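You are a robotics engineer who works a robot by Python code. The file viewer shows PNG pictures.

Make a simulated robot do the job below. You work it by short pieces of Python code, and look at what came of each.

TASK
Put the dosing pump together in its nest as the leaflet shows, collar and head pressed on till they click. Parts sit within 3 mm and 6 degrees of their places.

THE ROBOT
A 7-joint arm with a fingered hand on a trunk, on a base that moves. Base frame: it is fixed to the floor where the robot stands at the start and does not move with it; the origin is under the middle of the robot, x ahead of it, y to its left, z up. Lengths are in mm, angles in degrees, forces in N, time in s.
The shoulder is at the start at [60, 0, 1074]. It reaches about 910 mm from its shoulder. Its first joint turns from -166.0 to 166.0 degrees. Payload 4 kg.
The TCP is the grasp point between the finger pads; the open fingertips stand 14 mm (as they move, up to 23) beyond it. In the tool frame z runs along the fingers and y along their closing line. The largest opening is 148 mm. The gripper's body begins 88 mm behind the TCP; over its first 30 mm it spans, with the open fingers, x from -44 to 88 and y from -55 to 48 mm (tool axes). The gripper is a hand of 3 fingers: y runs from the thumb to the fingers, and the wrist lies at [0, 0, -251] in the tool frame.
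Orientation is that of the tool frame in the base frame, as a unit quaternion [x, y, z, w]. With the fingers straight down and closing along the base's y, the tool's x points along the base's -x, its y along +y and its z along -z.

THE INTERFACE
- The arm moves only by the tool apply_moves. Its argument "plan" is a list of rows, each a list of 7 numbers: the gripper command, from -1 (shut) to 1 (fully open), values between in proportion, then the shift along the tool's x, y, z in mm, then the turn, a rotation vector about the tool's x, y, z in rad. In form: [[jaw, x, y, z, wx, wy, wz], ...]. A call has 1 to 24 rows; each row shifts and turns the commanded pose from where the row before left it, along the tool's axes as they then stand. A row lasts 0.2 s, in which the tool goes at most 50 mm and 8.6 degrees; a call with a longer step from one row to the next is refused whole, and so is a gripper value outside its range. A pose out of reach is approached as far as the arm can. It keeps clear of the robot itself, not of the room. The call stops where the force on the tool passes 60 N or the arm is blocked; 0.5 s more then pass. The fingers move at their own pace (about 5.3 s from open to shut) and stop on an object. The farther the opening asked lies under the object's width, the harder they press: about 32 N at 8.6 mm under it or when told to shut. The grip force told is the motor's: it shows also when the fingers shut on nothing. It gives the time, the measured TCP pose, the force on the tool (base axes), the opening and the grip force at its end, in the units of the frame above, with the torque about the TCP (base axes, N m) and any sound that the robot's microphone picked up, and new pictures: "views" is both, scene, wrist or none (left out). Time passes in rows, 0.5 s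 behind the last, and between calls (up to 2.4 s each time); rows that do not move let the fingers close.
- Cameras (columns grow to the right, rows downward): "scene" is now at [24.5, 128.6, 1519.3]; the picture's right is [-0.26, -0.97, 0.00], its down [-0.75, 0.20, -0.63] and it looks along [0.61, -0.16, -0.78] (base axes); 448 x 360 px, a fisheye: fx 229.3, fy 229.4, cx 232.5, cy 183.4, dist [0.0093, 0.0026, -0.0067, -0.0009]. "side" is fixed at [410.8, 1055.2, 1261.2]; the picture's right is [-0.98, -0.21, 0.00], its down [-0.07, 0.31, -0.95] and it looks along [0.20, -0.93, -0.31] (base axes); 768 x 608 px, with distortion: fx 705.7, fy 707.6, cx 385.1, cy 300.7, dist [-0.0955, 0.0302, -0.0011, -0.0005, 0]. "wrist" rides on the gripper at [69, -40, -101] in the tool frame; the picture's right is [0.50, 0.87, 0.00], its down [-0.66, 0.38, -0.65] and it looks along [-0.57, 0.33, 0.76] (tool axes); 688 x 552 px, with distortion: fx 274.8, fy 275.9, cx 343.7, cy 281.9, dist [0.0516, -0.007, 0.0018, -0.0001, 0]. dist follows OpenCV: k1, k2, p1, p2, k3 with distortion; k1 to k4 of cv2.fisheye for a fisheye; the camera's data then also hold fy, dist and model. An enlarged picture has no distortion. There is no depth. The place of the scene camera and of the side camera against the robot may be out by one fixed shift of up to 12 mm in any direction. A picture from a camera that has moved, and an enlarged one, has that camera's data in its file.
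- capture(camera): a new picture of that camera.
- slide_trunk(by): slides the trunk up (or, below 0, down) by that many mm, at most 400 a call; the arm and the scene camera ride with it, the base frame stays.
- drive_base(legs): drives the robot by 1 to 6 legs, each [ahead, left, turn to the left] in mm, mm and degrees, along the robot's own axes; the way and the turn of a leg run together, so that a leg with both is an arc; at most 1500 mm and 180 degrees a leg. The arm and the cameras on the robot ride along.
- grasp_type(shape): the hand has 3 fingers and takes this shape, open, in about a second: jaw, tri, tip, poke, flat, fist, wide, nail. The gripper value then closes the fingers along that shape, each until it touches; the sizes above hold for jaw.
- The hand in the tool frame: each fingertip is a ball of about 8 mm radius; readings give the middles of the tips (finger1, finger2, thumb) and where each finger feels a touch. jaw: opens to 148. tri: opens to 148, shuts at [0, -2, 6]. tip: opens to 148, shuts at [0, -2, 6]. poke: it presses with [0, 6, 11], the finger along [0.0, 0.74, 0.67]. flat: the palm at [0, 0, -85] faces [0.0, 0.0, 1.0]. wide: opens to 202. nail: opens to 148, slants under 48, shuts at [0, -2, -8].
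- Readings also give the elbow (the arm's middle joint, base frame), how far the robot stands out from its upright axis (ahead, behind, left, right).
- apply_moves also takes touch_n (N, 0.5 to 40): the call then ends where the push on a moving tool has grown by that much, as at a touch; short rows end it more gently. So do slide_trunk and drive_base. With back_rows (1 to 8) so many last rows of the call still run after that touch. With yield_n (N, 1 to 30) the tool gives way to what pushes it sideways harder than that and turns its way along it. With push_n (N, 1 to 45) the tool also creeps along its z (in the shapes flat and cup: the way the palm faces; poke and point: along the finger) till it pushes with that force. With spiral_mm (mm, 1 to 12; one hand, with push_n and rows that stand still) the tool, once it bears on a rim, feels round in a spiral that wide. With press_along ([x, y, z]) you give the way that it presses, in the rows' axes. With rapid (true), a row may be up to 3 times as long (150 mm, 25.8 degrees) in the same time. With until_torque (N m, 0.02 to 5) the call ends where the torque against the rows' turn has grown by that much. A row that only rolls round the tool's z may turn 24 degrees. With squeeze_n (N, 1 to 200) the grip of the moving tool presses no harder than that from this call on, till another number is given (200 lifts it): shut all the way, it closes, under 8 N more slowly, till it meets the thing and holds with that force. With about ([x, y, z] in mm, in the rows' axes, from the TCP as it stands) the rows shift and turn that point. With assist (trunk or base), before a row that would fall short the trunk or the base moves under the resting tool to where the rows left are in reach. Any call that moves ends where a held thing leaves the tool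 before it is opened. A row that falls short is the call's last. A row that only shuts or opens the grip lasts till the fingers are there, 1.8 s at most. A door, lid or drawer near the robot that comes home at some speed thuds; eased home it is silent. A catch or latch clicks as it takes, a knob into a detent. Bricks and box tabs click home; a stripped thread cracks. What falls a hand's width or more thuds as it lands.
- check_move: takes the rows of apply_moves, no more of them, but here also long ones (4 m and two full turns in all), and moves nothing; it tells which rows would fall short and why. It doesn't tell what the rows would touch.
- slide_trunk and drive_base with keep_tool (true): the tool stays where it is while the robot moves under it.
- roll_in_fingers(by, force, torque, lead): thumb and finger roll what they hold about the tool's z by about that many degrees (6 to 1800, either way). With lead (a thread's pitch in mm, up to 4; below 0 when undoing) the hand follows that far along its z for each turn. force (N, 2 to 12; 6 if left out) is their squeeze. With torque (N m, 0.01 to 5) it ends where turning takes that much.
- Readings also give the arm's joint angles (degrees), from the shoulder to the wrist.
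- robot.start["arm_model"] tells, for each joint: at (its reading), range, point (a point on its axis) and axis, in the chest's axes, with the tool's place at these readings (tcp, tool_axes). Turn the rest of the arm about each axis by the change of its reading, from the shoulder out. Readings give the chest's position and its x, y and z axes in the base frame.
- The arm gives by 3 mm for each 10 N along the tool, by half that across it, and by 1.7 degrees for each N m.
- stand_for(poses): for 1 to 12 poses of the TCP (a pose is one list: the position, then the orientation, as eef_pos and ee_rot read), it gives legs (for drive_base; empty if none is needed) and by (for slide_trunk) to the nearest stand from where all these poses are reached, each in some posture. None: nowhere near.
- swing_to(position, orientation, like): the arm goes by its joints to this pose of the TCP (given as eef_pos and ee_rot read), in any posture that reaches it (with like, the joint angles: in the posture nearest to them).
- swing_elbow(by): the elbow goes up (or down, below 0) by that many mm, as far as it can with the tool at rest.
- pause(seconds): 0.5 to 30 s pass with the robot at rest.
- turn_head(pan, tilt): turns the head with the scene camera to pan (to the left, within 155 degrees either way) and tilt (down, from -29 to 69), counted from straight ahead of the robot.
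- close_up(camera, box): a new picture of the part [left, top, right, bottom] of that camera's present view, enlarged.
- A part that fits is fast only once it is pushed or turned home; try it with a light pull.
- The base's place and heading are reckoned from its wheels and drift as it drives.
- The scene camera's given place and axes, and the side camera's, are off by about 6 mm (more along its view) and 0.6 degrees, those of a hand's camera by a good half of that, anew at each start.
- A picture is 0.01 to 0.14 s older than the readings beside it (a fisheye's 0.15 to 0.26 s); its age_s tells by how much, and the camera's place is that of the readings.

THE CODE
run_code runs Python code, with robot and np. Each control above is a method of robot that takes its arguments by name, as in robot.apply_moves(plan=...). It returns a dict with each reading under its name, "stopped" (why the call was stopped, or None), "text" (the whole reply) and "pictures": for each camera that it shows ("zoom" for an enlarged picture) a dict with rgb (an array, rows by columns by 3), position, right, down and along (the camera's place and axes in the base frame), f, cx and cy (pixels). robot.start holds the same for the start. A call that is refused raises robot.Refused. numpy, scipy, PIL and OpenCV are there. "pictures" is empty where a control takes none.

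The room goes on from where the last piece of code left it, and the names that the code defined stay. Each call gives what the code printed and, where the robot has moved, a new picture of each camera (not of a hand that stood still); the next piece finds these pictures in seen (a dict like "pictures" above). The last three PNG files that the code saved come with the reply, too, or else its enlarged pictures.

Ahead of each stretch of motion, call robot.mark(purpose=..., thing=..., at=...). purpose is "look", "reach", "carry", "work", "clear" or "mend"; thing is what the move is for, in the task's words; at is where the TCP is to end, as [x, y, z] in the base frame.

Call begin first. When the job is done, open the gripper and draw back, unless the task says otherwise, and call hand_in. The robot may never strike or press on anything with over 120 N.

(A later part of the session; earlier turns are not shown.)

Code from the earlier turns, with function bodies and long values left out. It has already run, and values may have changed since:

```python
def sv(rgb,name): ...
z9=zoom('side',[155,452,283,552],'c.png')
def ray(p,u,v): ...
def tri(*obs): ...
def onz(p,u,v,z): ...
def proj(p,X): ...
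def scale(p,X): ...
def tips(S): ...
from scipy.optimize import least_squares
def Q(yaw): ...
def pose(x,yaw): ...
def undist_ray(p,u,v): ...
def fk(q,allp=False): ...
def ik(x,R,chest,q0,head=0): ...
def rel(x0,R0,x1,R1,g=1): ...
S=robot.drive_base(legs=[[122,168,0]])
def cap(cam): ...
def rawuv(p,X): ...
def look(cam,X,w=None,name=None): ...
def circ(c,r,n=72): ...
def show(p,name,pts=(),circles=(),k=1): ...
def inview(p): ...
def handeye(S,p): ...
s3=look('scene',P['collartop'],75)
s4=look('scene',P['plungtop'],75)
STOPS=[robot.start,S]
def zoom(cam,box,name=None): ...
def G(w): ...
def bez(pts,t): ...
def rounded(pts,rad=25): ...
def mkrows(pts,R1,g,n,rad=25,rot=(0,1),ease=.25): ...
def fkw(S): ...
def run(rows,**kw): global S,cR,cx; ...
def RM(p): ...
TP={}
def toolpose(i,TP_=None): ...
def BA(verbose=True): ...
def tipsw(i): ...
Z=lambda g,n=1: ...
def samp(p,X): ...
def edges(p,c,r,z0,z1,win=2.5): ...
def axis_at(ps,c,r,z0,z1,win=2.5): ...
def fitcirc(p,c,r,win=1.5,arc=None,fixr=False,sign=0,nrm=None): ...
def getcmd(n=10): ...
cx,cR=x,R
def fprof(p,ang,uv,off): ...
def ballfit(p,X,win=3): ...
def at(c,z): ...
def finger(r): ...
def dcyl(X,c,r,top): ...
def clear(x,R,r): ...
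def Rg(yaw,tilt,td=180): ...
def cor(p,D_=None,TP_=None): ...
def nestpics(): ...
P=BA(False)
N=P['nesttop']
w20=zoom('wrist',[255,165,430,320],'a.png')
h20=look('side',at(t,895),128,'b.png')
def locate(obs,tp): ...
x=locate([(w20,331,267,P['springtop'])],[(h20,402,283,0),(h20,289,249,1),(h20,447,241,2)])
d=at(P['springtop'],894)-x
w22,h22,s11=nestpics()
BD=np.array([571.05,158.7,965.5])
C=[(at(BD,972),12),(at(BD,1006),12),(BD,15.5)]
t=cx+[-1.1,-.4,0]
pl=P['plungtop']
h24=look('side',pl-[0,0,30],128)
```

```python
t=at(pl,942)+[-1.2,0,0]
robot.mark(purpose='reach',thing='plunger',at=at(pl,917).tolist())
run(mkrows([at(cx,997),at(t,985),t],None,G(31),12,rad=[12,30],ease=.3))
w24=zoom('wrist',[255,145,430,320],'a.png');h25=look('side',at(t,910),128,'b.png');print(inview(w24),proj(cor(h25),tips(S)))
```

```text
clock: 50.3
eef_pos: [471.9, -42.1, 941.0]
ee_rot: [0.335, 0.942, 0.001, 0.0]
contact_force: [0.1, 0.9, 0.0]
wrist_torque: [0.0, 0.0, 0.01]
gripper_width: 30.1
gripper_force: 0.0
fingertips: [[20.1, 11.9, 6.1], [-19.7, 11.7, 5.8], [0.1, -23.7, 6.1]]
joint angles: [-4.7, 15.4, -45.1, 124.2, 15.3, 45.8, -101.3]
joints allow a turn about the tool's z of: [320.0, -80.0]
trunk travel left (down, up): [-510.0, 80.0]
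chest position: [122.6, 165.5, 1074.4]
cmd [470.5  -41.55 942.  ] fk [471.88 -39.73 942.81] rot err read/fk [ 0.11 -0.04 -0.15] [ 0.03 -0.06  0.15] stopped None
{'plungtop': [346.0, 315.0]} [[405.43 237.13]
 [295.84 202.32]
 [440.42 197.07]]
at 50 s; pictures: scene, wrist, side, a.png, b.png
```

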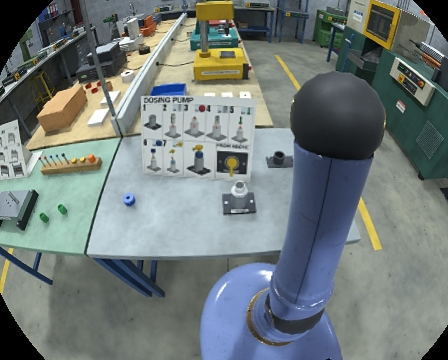

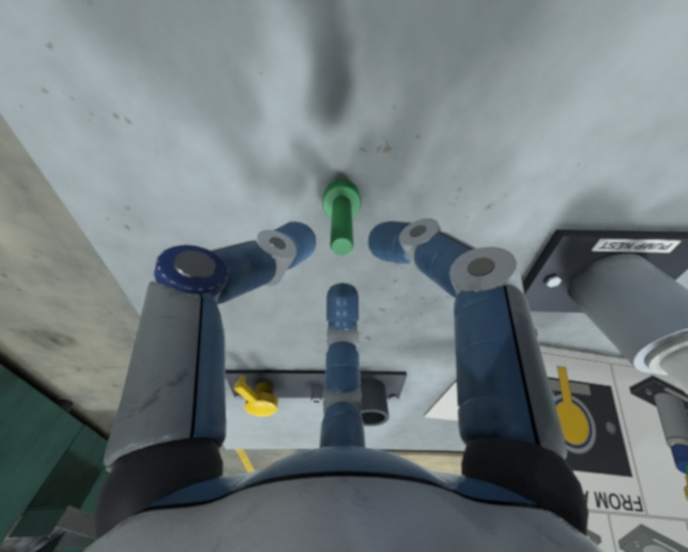

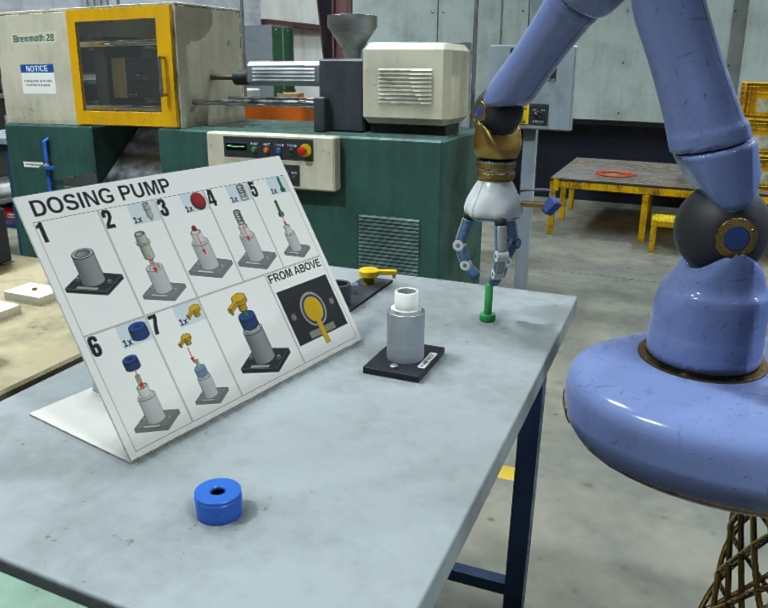

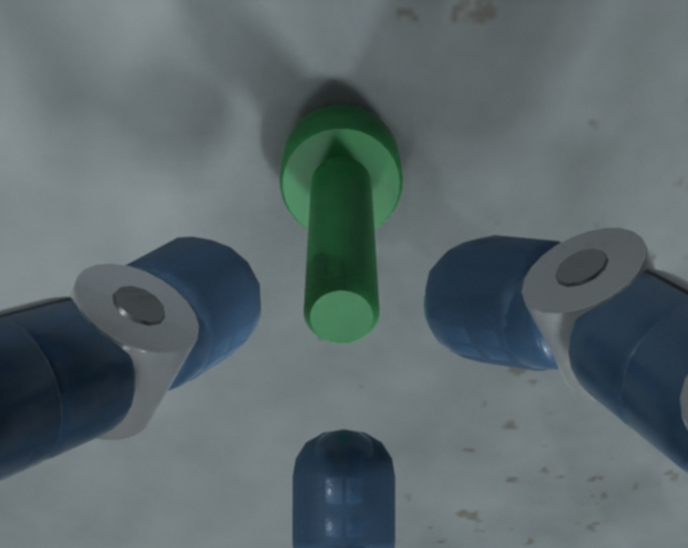

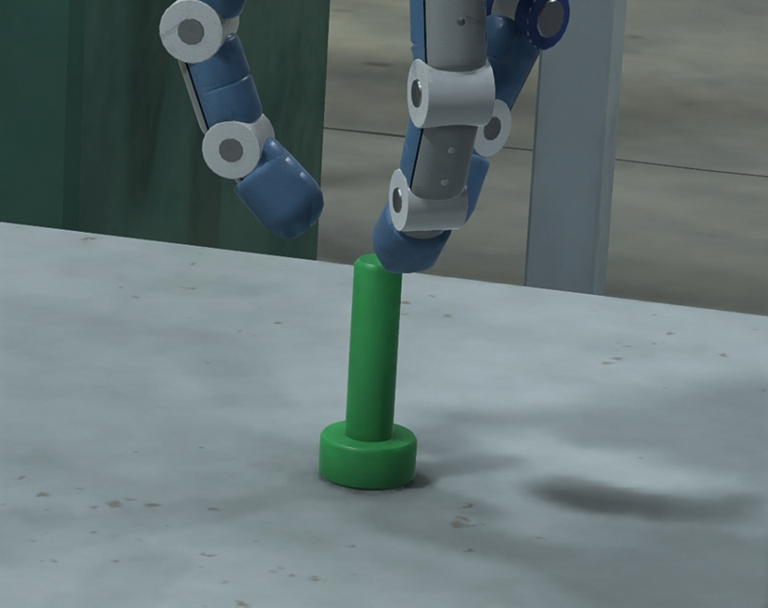

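```python
x=locate([(w24,341.5,316,pl),(w24,341,181,at(pl,871))],[(h25,405,241,0),(h25,293,206,1)])
d=at(pl,917.5)-x;print(d);assert np.abs(d[:2]).max()<3
t=cx+d
run(mkrows([at(t,cx[2]-8),t],None,G(24),5,rad=5)+Z(-1,2),squeeze_n=8)
w25=zoom('wrist',[255,145,430,320],'a.png');h26=look('side',at(t,900),128,'b.png')
```

```text
tool [472.42 -41.41 940.25] cmd [470.5  -41.55 942.  ]
[ -0.72  -0.14 -22.75]
clock: 52.8
eef_pos: [470.9, -41.3, 918.1]
ee_rot: [0.334, 0.943, 0.001, 0.001]
contact_force: [-0.5, 0.3, -1.0]
mean force: [0.29, 0.05, 0.08]
wrist_torque: [0.01, 0.02, -0.01]
gripper_width: 8.4
gripper_force: 7.7
fingertips: [[10.6, 5.9, 5.0], [-10.4, 5.9, 5.6], [-0.2, -11.2, 5.6]]
touch: [[6.0, 3.7, 5.8], [-6.1, 2.7, 5.9], [0.1, -5.6, 6.4]]
joint angles: [-2.3, 18.4, -42.9, 125.6, 18.8, 42.1, -104.4]
joints allow a turn about the tool's z of: [320.0, -80.0]
trunk travel left (down, up): [-510.0, 80.0]
chest position: [122.7, 165.5, 1074.4]
cmd [469.78 -41.7  919.25] fk [472.09 -40.03 920.03] rot err read/fk [ 0.07 -0.15 -0.01] [-0.05 -0.17  0.15] stopped None
at 53 s; pictures: scene, wrist, side, a.png, b.png
```

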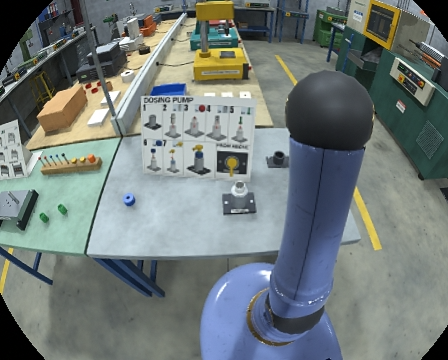

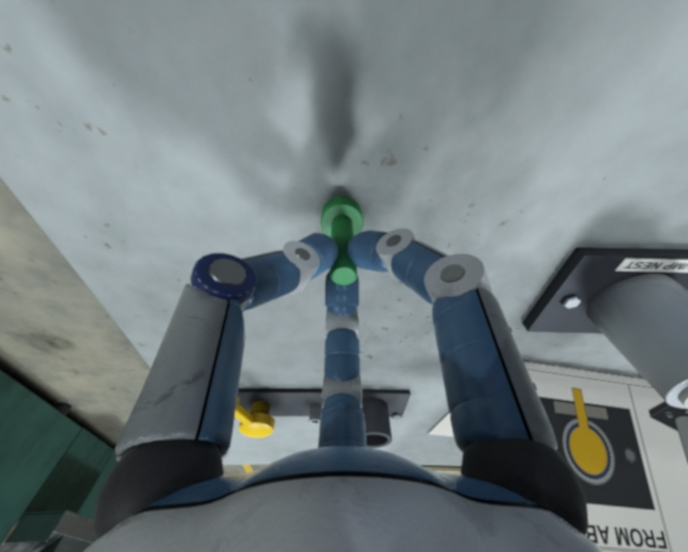

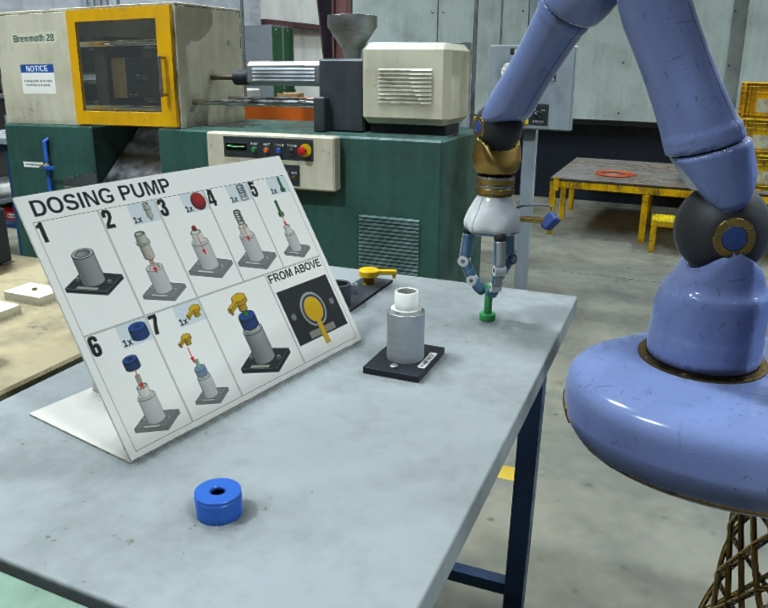

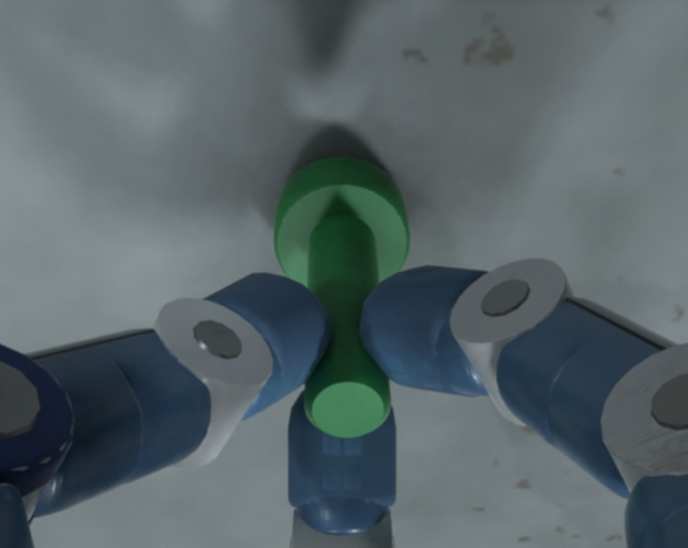

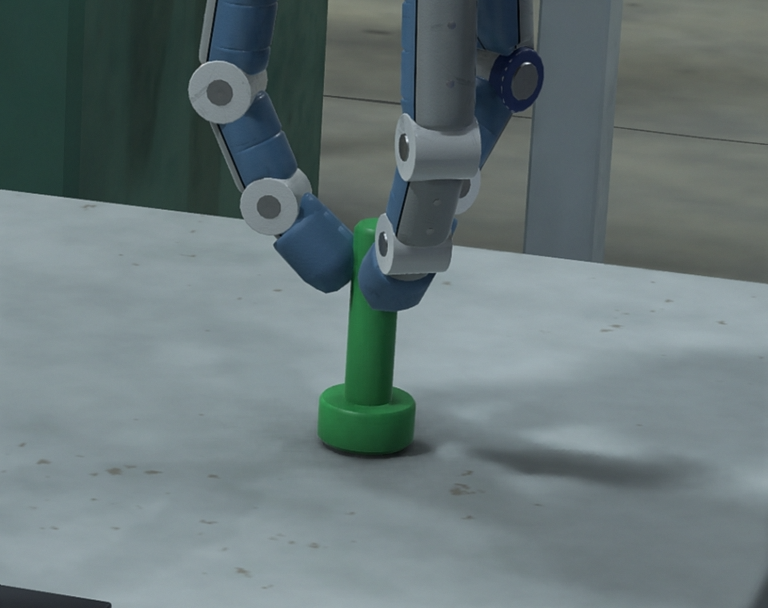

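```python
t=np.array([569.9,158.7,1029.5])
robot.mark(purpose='carry',thing='plunger',at=at(t,992).tolist())
run(mkrows([at(cx,1000),[553,125,1047],at(t,1046),t],None,-1,17,rad=[55,35,13],ease=.3))
w26,h27,s14=nestpics()
for a in[(26,880,895),(16,948,960),(13,973,980),(6.5,988,996),(6.5,998,1008)]: axis_at([h27,s14],N,*a,win=3)
```

```text
clock: 56.6
eef_pos: [570.1, 158.5, 1028.8]
ee_rot: [0.334, 0.943, 0.001, 0.0]
contact_force: [-0.3, -0.1, -0.1]
wrist_torque: [0.01, 0.02, 0.02]
gripper_width: 7.9
gripper_force: 7.7
fingertips: [[10.6, 5.9, 5.0], [-11.8, 6.3, 5.7], [-0.2, -11.2, 5.6]]
touch: [[5.8, 2.8, 6.7], [-5.8, 2.7, 6.1], [-0.2, -6.0, 6.1]]
joint angles: [-31.5, 10.0, -35.9, 110.3, 6.7, 61.6, -58.3]
joints allow a turn about the tool's z of: [280.0, -120.0]
trunk travel left (down, up): [-510.0, 80.0]
chest position: [123.0, 166.8, 1075.1]
cmd [ 569.9  158.7 1029.5] fk [ 570.4   161.47 1030.4 ] rot err read/fk [ 0.11 -0.04 -0.01] [ 0.04 -0.14  0.13] stopped None
z 880-895 [571.26 157.97] off [0.42 0.46] dia [52.04 51.56]
z 948-960 [571.04 158.14] off [0.6  0.36] dia [31.92 31.76]
z 973-980 [570.93 157.64] off [0.8  0.88] dia [26.16 26.4 ]
z 988-996 [570.69 157.86] off [1.   0.74] dia [13.08 12.8 ]
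z 998-1008 [570.57 157.27] off [1.22 1.34] dia [13.12 11.76]
at 57 s; pictures: scene, wrist, side, a.png, b.png, c.png
```

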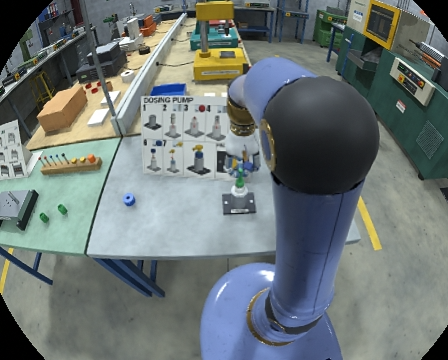

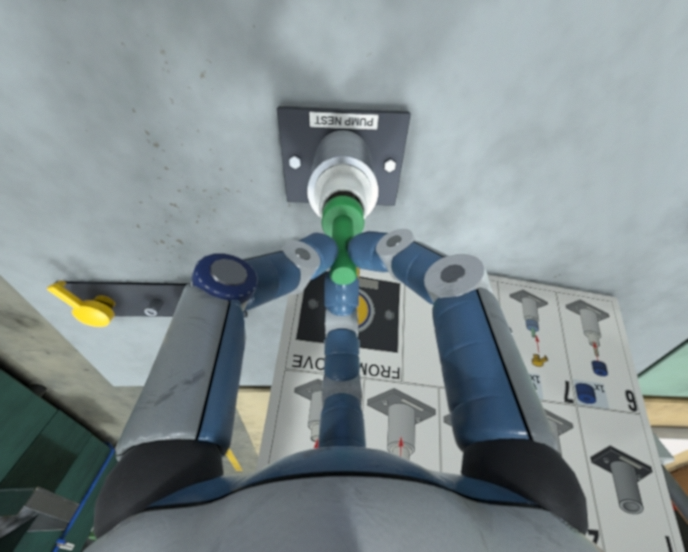

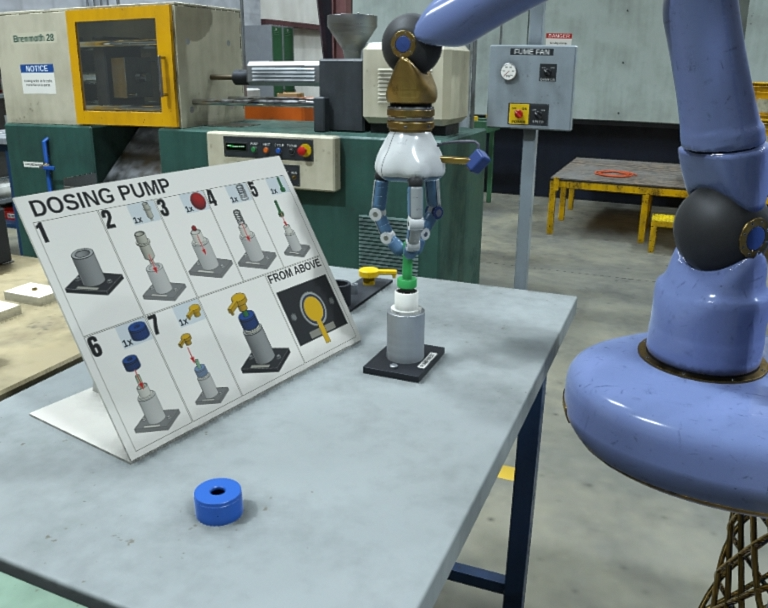

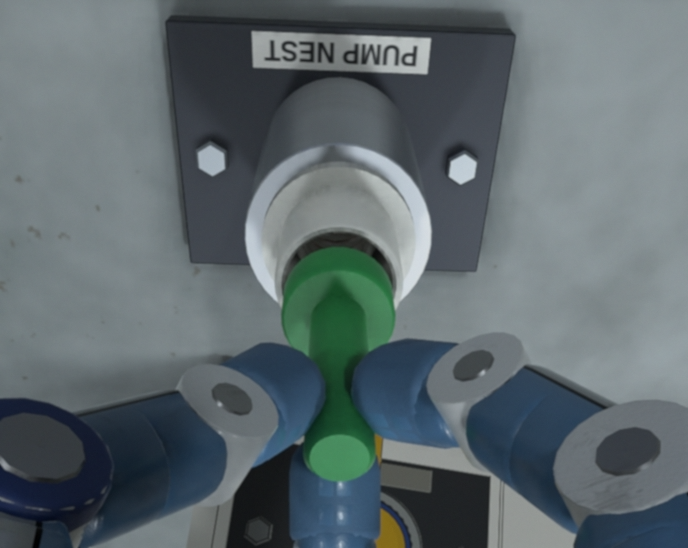

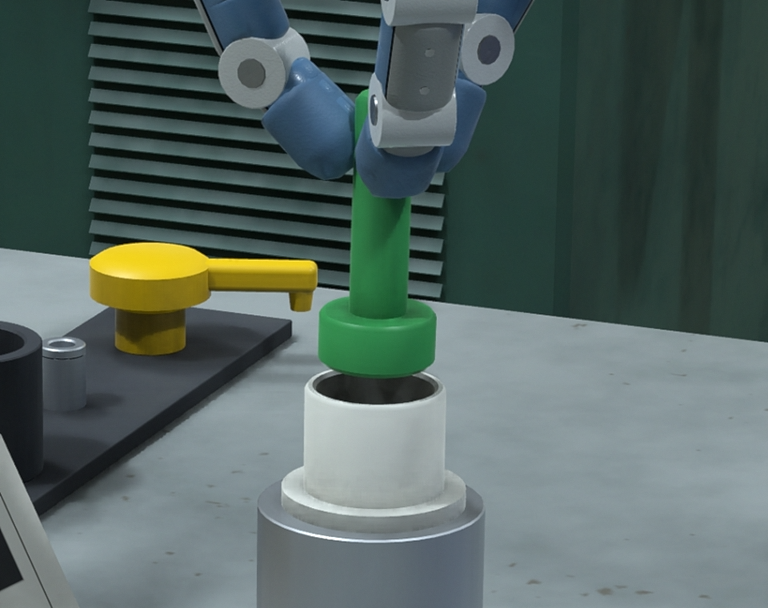

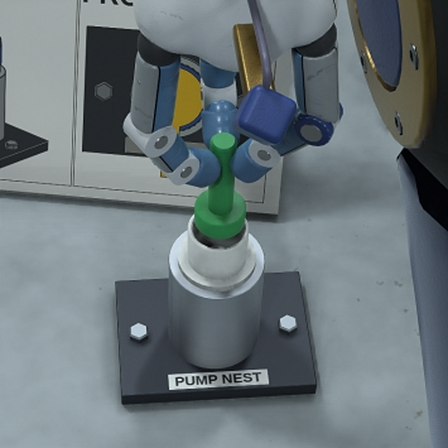

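```python
t=cx+[.1,.4,0]
run(mkrows([at(t,1025),at(t,991)],None,-1,9,rad=3,ease=.2),touch_n=2.5)
w27,h28,s15=nestpics()
```

```text
clock: 59.1
eef_pos: [570.6, 158.7, 991.9]
ee_rot: [0.335, 0.942, 0.0, 0.002]
contact_force: [-0.7, -0.1, 1.7]
wrist_torque: [-0.01, 0.0, 0.02]
gripper_width: 9.6
gripper_force: 8.2
fingertips: [[10.5, 6.0, 4.9], [-9.6, 5.6, 5.6], [-0.5, -10.6, 5.0]]
touch: [[6.8, 3.1, 5.0], [-5.9, 3.0, 6.4], [0.4, -6.2, 5.6]]
joint angles: [-30.0, 13.2, -34.8, 113.7, 9.1, 55.7, -60.3]
joints allow a turn about the tool's z of: [280.0, -120.0]
trunk travel left (down, up): [-510.0, 80.0]
chest position: [122.8, 166.7, 1075.1]
stopped in row 9: the force on the tool changed by as much as was asked; the commanded pose now lies on the row's line, as far along as the tool got
cmd [570.  159.1 991. ] fk [570.95 161.8  993.84] rot err read/fk [-0.08 -0.22 -0.15] [ 0.02 -0.04  0.06] stopped stopped in row 9: the force on the tool changed by as much as was asked; the commanded pose now lies on the row's line, as far along as the tool got
at 59 s; pictures: scene, wrist, side, a.png, b.png, c.png
```

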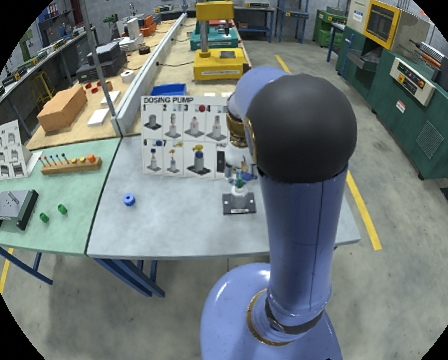

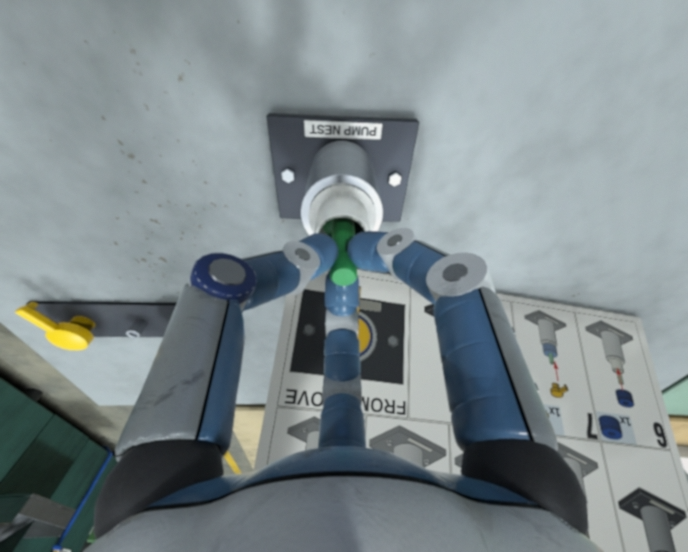

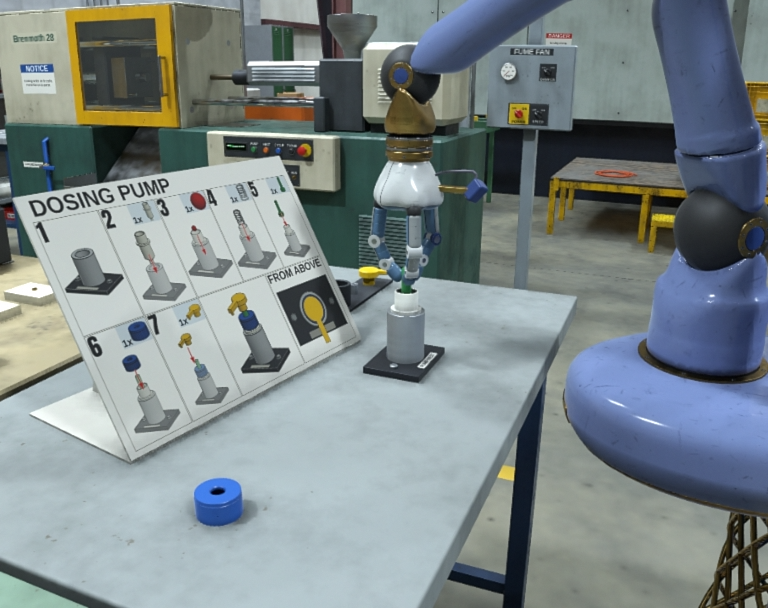

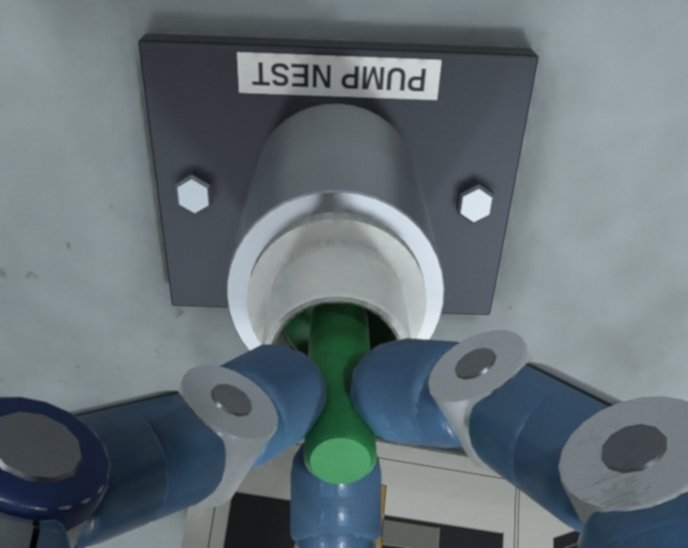

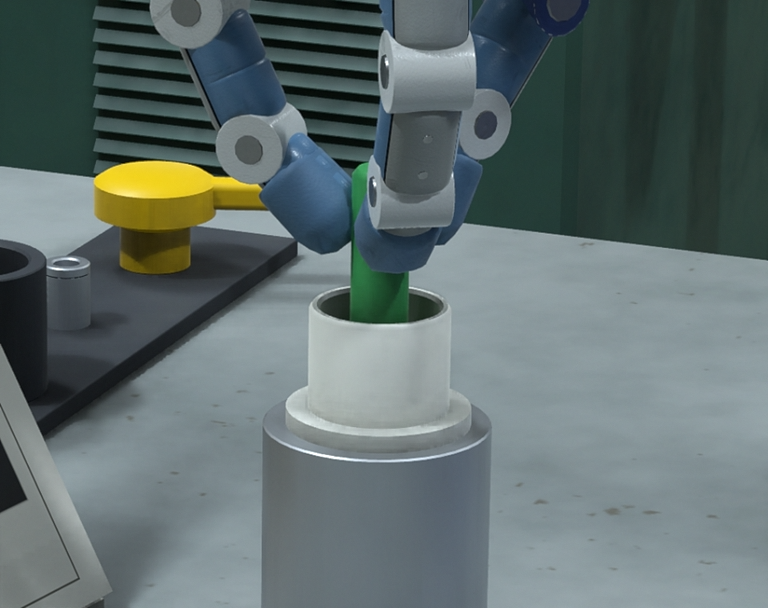

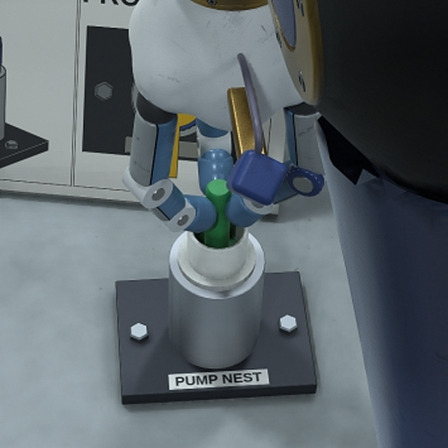

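```python
cl=P['collartop']
for a in[(21.5,864,877)]: c2=axis_at([z9,s3],cl,*a,win=3)
print(fitcirc(z9,cl,20,2),fitcirc(z9,cl,8,1.2))
x,R,e=getcmd(15);print(x,np.degrees((R*Q(-39).inv()).as_rotvec()),e);cx=x
robot.mark(purpose='clear',thing='plunger',at=at(cx,1025).tolist())
run(Z(G(27)))
t=np.array([c2[0],c2[1],907])
robot.mark(purpose='reach',thing='collar',at=at(t,879).tolist())
rows=mkrows([at(cx,1032),[590,260,1025],at(t,965),t],None,G(60),19,rad=[16,60,38],ease=.3)
print(robot.check_move(plan=rows)['text']);run(rows)
w28=zoom('wrist',[235,160,455,335],'a.png');h29=look('side',at(t,890),170,'b.png');print(inview(w28),proj(cor(h29),tips(S)))
h30=look('side',[570,158,965],128,'c.png');s16=look('scene',[570,158,965],75)
```

```text
z 864-877 [677.25 537.85] off [ 0.06 -0.18] dia [43.28 42.88]
(array([677.65, 537.5 , 884.39]), np.float64(21.42567772804199), 0.04063716051914312, array([380.34, 232.39])) (array([677.96, 536.95, 884.39]), np.float64(7.809427705930249), 0.03384565387268568, array([380.01, 230.14]))
[570.19 159.57 992.25] [-0.    0.01 -0.05] 0.4112530721829201
clock: 60.2
eef_pos: [570.5, 158.8, 991.5]
ee_rot: [0.335, 0.942, 0.0, 0.002]
contact_force: [-0.1, -0.1, 0.5]
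mean force: [-0.09, -0.05, 1.24]
wrist_torque: [0.0, 0.0, 0.02]
gripper_width: 26.4
gripper_force: 0.0
fingertips: [[18.4, 10.2, 5.7], [-17.5, 11.1, 6.3], [0.1, -21.7, 6.3]]
joint angles: [-30.0, 13.2, -34.8, 113.7, 9.1, 55.6, -60.4]
joints allow a turn about the tool's z of: [280.0, -120.0]
trunk travel left (down, up): [-510.0, 80.0]
chest position: [122.9, 166.7, 1075.1]
cmd [570.19 159.57 992.25] fk [571.38 161.73 993.84] rot err read/fk [-0.08 -0.22 -0.15] [ 0.   -0.14  0.16] stopped None
every row is in reach
fingertips at the last pose, as now bent (base frame): [[670.0, 557.0, 901.0], [698.0, 535.0, 901.0], [664.0, 521.0, 901.0]]
clock: 64.3
eef_pos: [676.0, 538.6, 907.3]
ee_rot: [0.335, 0.942, -0.001, 0.002]
contact_force: [0.3, 0.4, -0.6]
wrist_torque: [-0.01, 0.0, -0.02]
gripper_width: 60.0
gripper_force: 0.0
fingertips: [[33.2, 19.2, 5.9], [-33.1, 18.8, 5.9], [-0.5, -38.0, 6.2]]
joint angles: [-46.4, 58.0, -21.2, 52.6, 18.8, 72.1, -22.3]
joints allow a turn about the tool's z of: [210.0, -170.0]
trunk travel left (down, up): [-510.0, 80.0]
chest position: [122.9, 166.9, 1075.3]
cmd [677.25 537.85 907.  ] fk [676.1  541.89 908.62] rot err read/fk [-0.18 -0.18 -0.15] [ 0.04 -0.05  0.13] stopped None
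{'collartop': [332.0, 265.0]} [[377.33 362.99]
 [237.61 217.03]
 [552.84 193.53]]
at 64 s; pictures: scene, wrist, side, a.png, b.png, c.png
```

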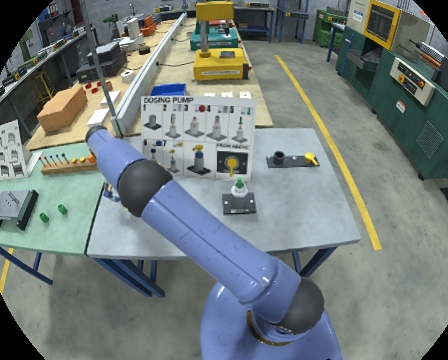

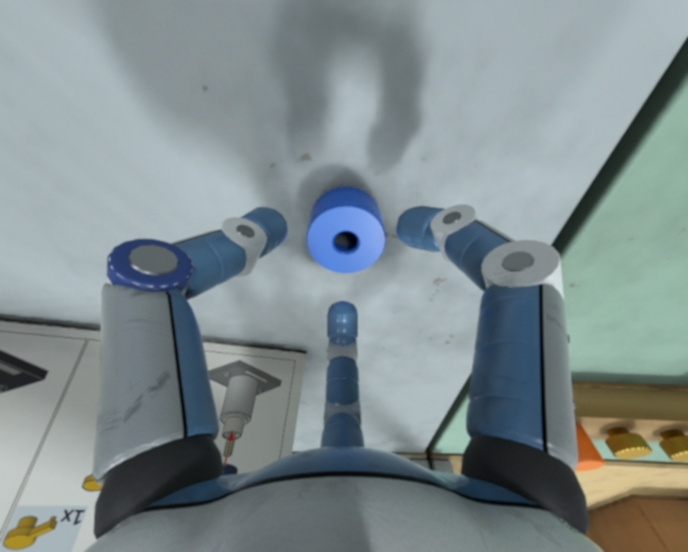

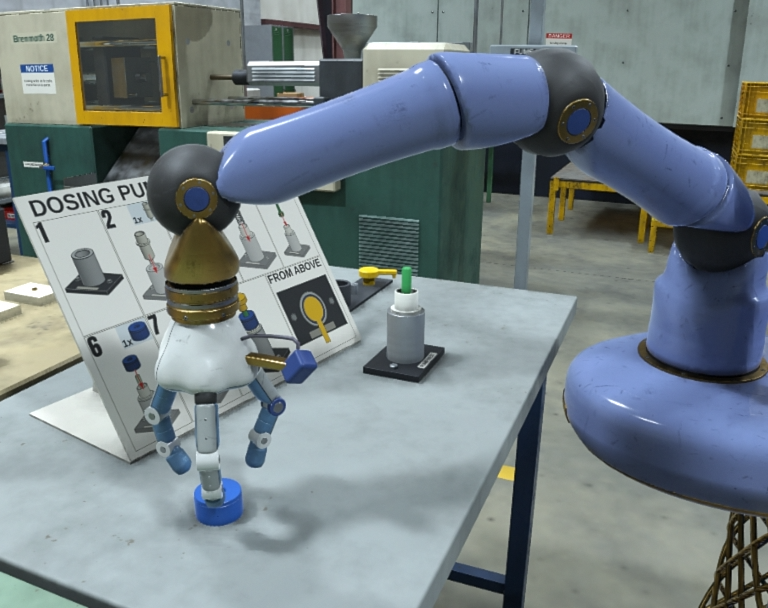

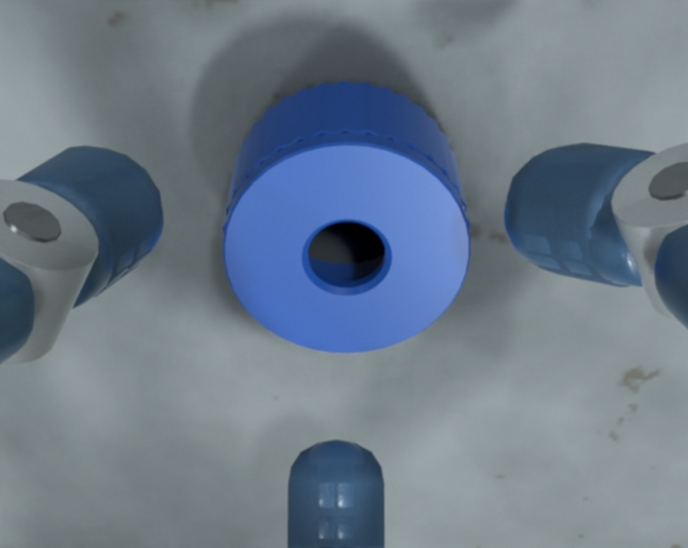

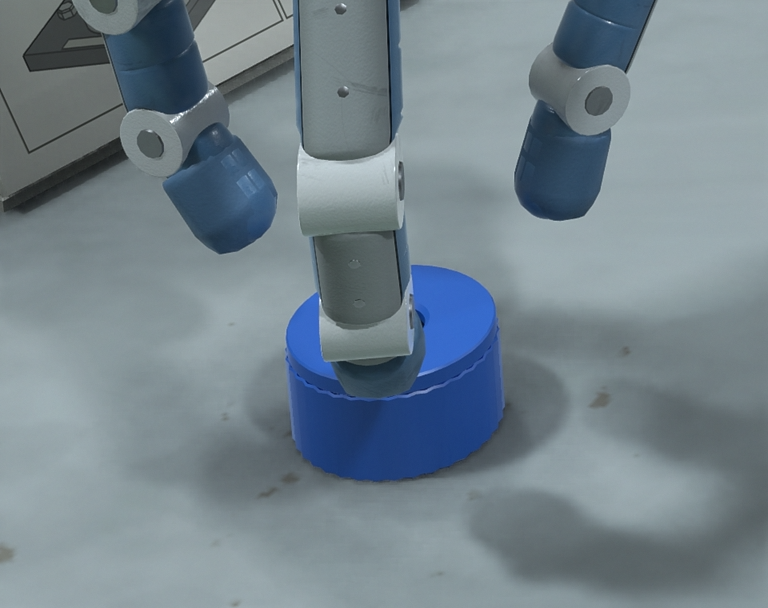

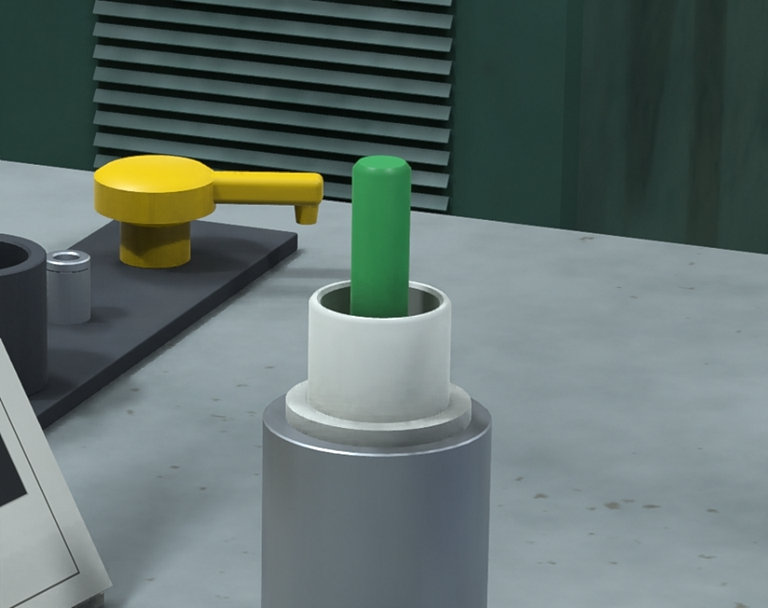

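```python
cl=np.array([677.4,537.7,884.4])
f=fitcirc(w28,cl+[1,2,0],8,2.5);print(f)
x=locate([(w28,*f[3],cl)],[(h29,381,355,0),(h29,235,210,1),(h29,555,181,2)])
print(fitcirc(w28,cl,21,1.5))
d=at(cl,880)-x;print(d);assert np.abs(d[:2]).max()<4
t=cx+d
run(mkrows([at(t,cx[2]-9),t],None,G(60),6,rad=5)+Z(-1,2),squeeze_n=25)
w29=zoom('wrist',[235,160,455,335],'a.png');h31=look('side',at(t,890),170,'b.png')
for a in[(26,880,895),(16,948,960),(6.5,972,982),(6.5,984,994)]: axis_at([h30,s16],N,*a,win=3)
print(tri((cor(h30),382,163),(cor(s16),*fitcirc(s16,at(BD,997),5.5,1.5)[3])))
```

```text
(array([676.72, 540.34, 884.4 ]), np.float64(7.532747614187944), 0.0867467843648968, array([346.35, 259.7 ]))
tool [676.58 536.06 907.65] cmd [677.25 537.85 907.  ]
(array([677.24, 537.79, 884.4 ]), np.float64(21.031756352211108), 0.03851937694754959, array([346.23, 258.33]))
[  0.82   1.64 -27.65]
clock: 67.5
eef_pos: [680.0, 539.1, 879.6]
ee_rot: [0.335, 0.942, -0.001, 0.002]
contact_force: [0.0, 1.0, 0.1]
mean force: [-0.06, 0.22, 0.04]
wrist_torque: [0.02, -0.01, -0.05]
gripper_width: 40.5
gripper_force: 25.1
fingertips: [[21.5, 13.0, 5.3], [-23.4, 13.4, 5.1], [-0.1, -27.8, 5.0]]
touch: [[17.5, 8.7, 4.4], [-19.4, 10.7, 4.5], [-0.9, -22.6, 5.1]]
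joint angles: [-46.1, 60.0, -20.5, 53.6, 18.9, 69.0, -22.6]
joints allow a turn about the tool's z of: [210.0, -170.0]
trunk travel left (down, up): [-510.0, 80.0]
chest position: [122.9, 166.8, 1075.3]
cmd [678.07 539.49 879.35] fk [678.11 541.47 881.01] rot err read/fk [-0.18 -0.18 -0.15] [ 0.04 -0.13  0.15] stopped None
z 880-895 [571.61 157.69] off [0.12 0.62] dia [51.76 51.72]
z 948-960 [571.3  158.04] off [0.36 0.38] dia [31.92 31.8 ]
z 972-982 [571.29 158.57] off [ 0.28 -0.12] dia [12.92 13.  ]
z 984-994 [571.3 158.5] off [ 0.28 -0.06] dia [13.   12.88]
(array([571.02, 158.64, 997.4 ]), array([0.13, 0.13]))
at 68 s; pictures: scene, wrist, side, a.png, b.png
```

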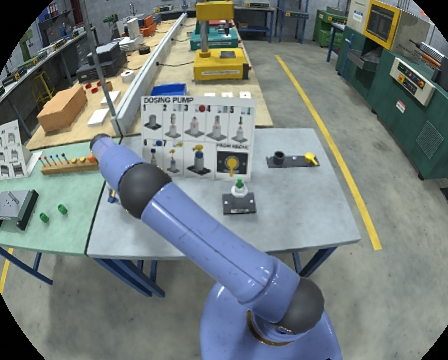

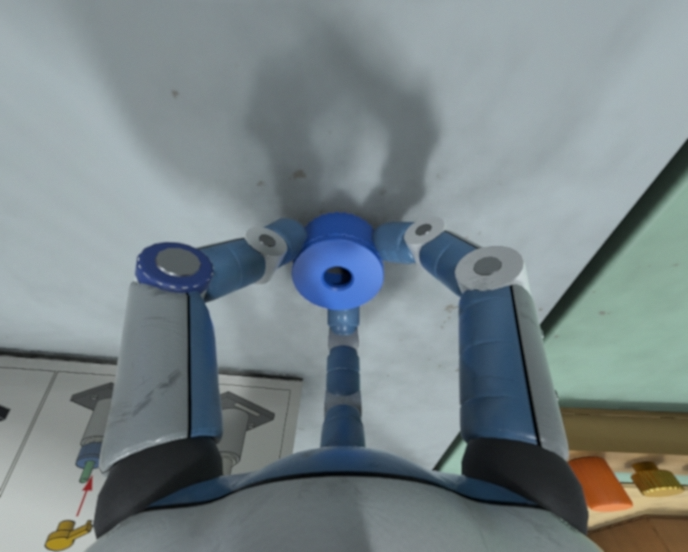

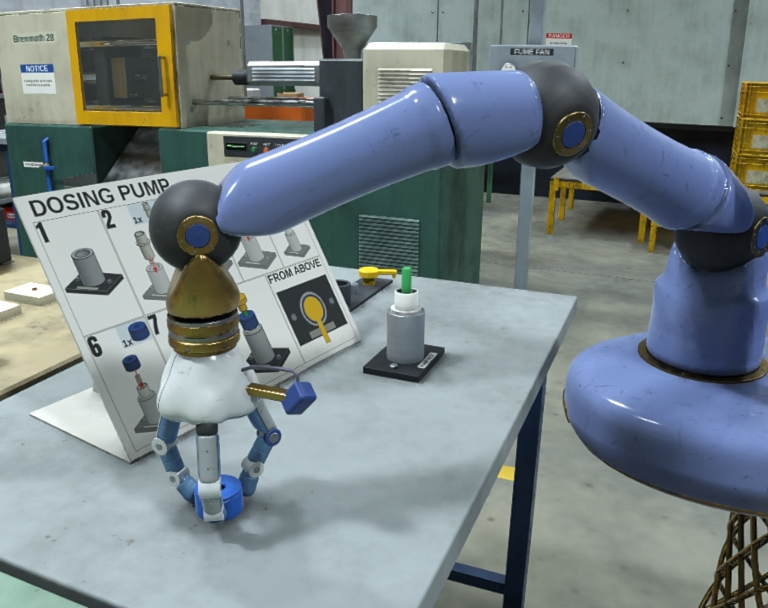

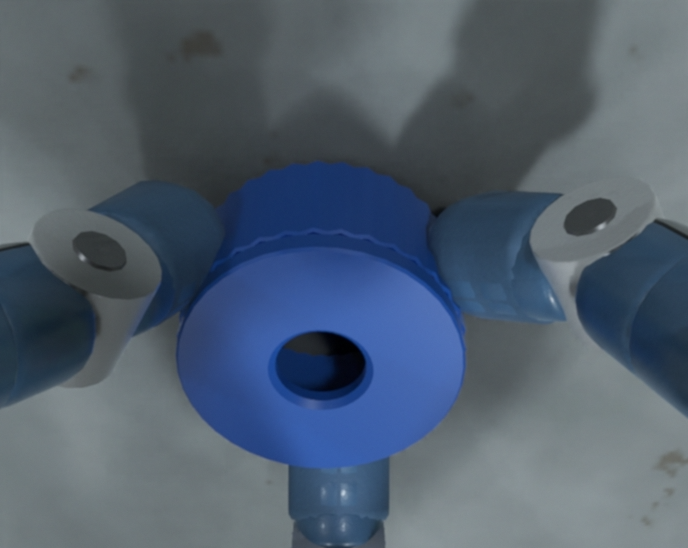

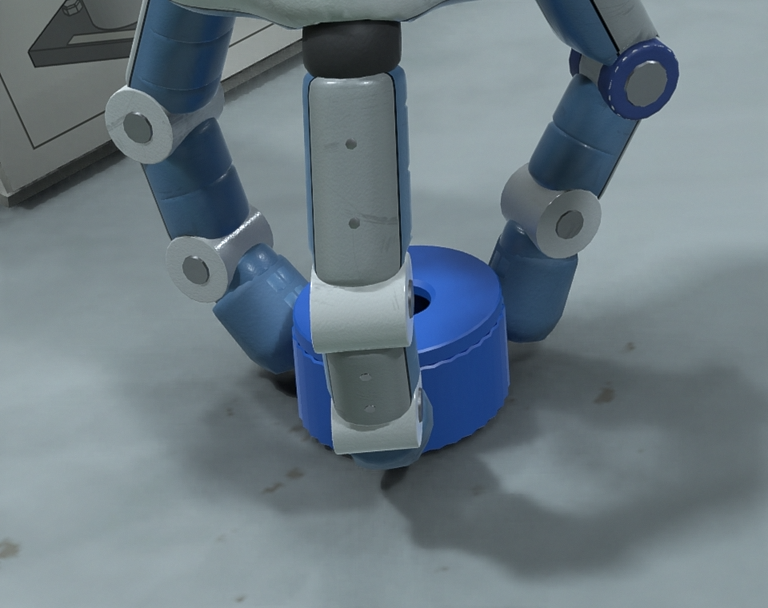

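```python
def held_circle(p,zt,r,win=3,**kw):
    x,R=toolpose(p['stop']);c,rr,e,uv=fitcirc(p,x+R.apply(zt),r,win,**kw);o=cor(p)['position']
    c=o+(c-o)*r/rr;return R.inv().apply(c-x),e
off,e=held_circle(w29,[-1,-2,-5],21.03,2);print(off,e,cR.apply(off))
assert np.abs(off[:2]).max()<4
t=at(np.array([570.1,159.4,0])-cR.apply(off),1003)
robot.mark(purpose='carry',thing='collar',at=at(t,966).tolist())
run(mkrows([at(cx,965),[590,235,1040],at(t,1038),t],None,-1,21,rad=[50,55,14],ease=.3))
w30,h32,s17=nestpics()
print(held_circle(w30,off,21.03,1.5))
for a in[(26,880,895),(16,948,960),(6.5,969,975),(21.7,985,990),(21.7,1000,1004)]: axis_at([h32,s17],N,*a,win=3)
```

```text
[-1.25 -1.7  -6.6 ] 0.10492132350510452 [-0.1  -2.11  6.6 ]
clock: 72.0
eef_pos: [569.5, 160.7, 1002.3]
ee_rot: [0.334, 0.943, 0.0, 0.0]
contact_force: [-0.7, -0.9, -1.5]
wrist_torque: [-0.01, -0.01, -0.01]
gripper_width: 40.8
gripper_force: 25.2
fingertips: [[21.4, 12.2, 4.4], [-23.2, 12.9, 5.0], [-0.1, -27.8, 5.0]]
touch: [[17.2, 7.8, 5.5], [-19.5, 9.1, 4.5], [-1.3, -24.3, 4.5]]
joint angles: [-27.7, 11.7, -31.6, 112.9, 7.3, 57.2, -58.4]
joints allow a turn about the tool's z of: [280.0, -120.0]
trunk travel left (down, up): [-510.0, 80.0]
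chest position: [123.0, 166.7, 1074.7]
cmd [ 570.2   161.51 1003.  ] fk [ 570.47  163.72 1004.37] rot err read/fk [-0.    0.   -0.01] [ 0.03 -0.11  0.07] stopped None
(array([-1.72, -2.53, -6.34]), 0.07129502722030523)
z 880-895 [571.51 157.24] off [0.3  1.08] dia [51.96 50.64]
z 948-960 [571.34 158.09] off [0.32 0.32] dia [31.92 31.84]
z 969-975 [571.56 157.36] off [0.22 0.94] dia [12.88 14.24]
z 985-990 [569.26 161.04] off [ 1.86 -1.84] dia [43.68 43.4 ]
z 1000-1004 [572.3  155.82] off [-0.24  2.18] dia [39.48 44.16]
at 72 s; pictures: scene, wrist, side, a.png, b.png, c.png
```

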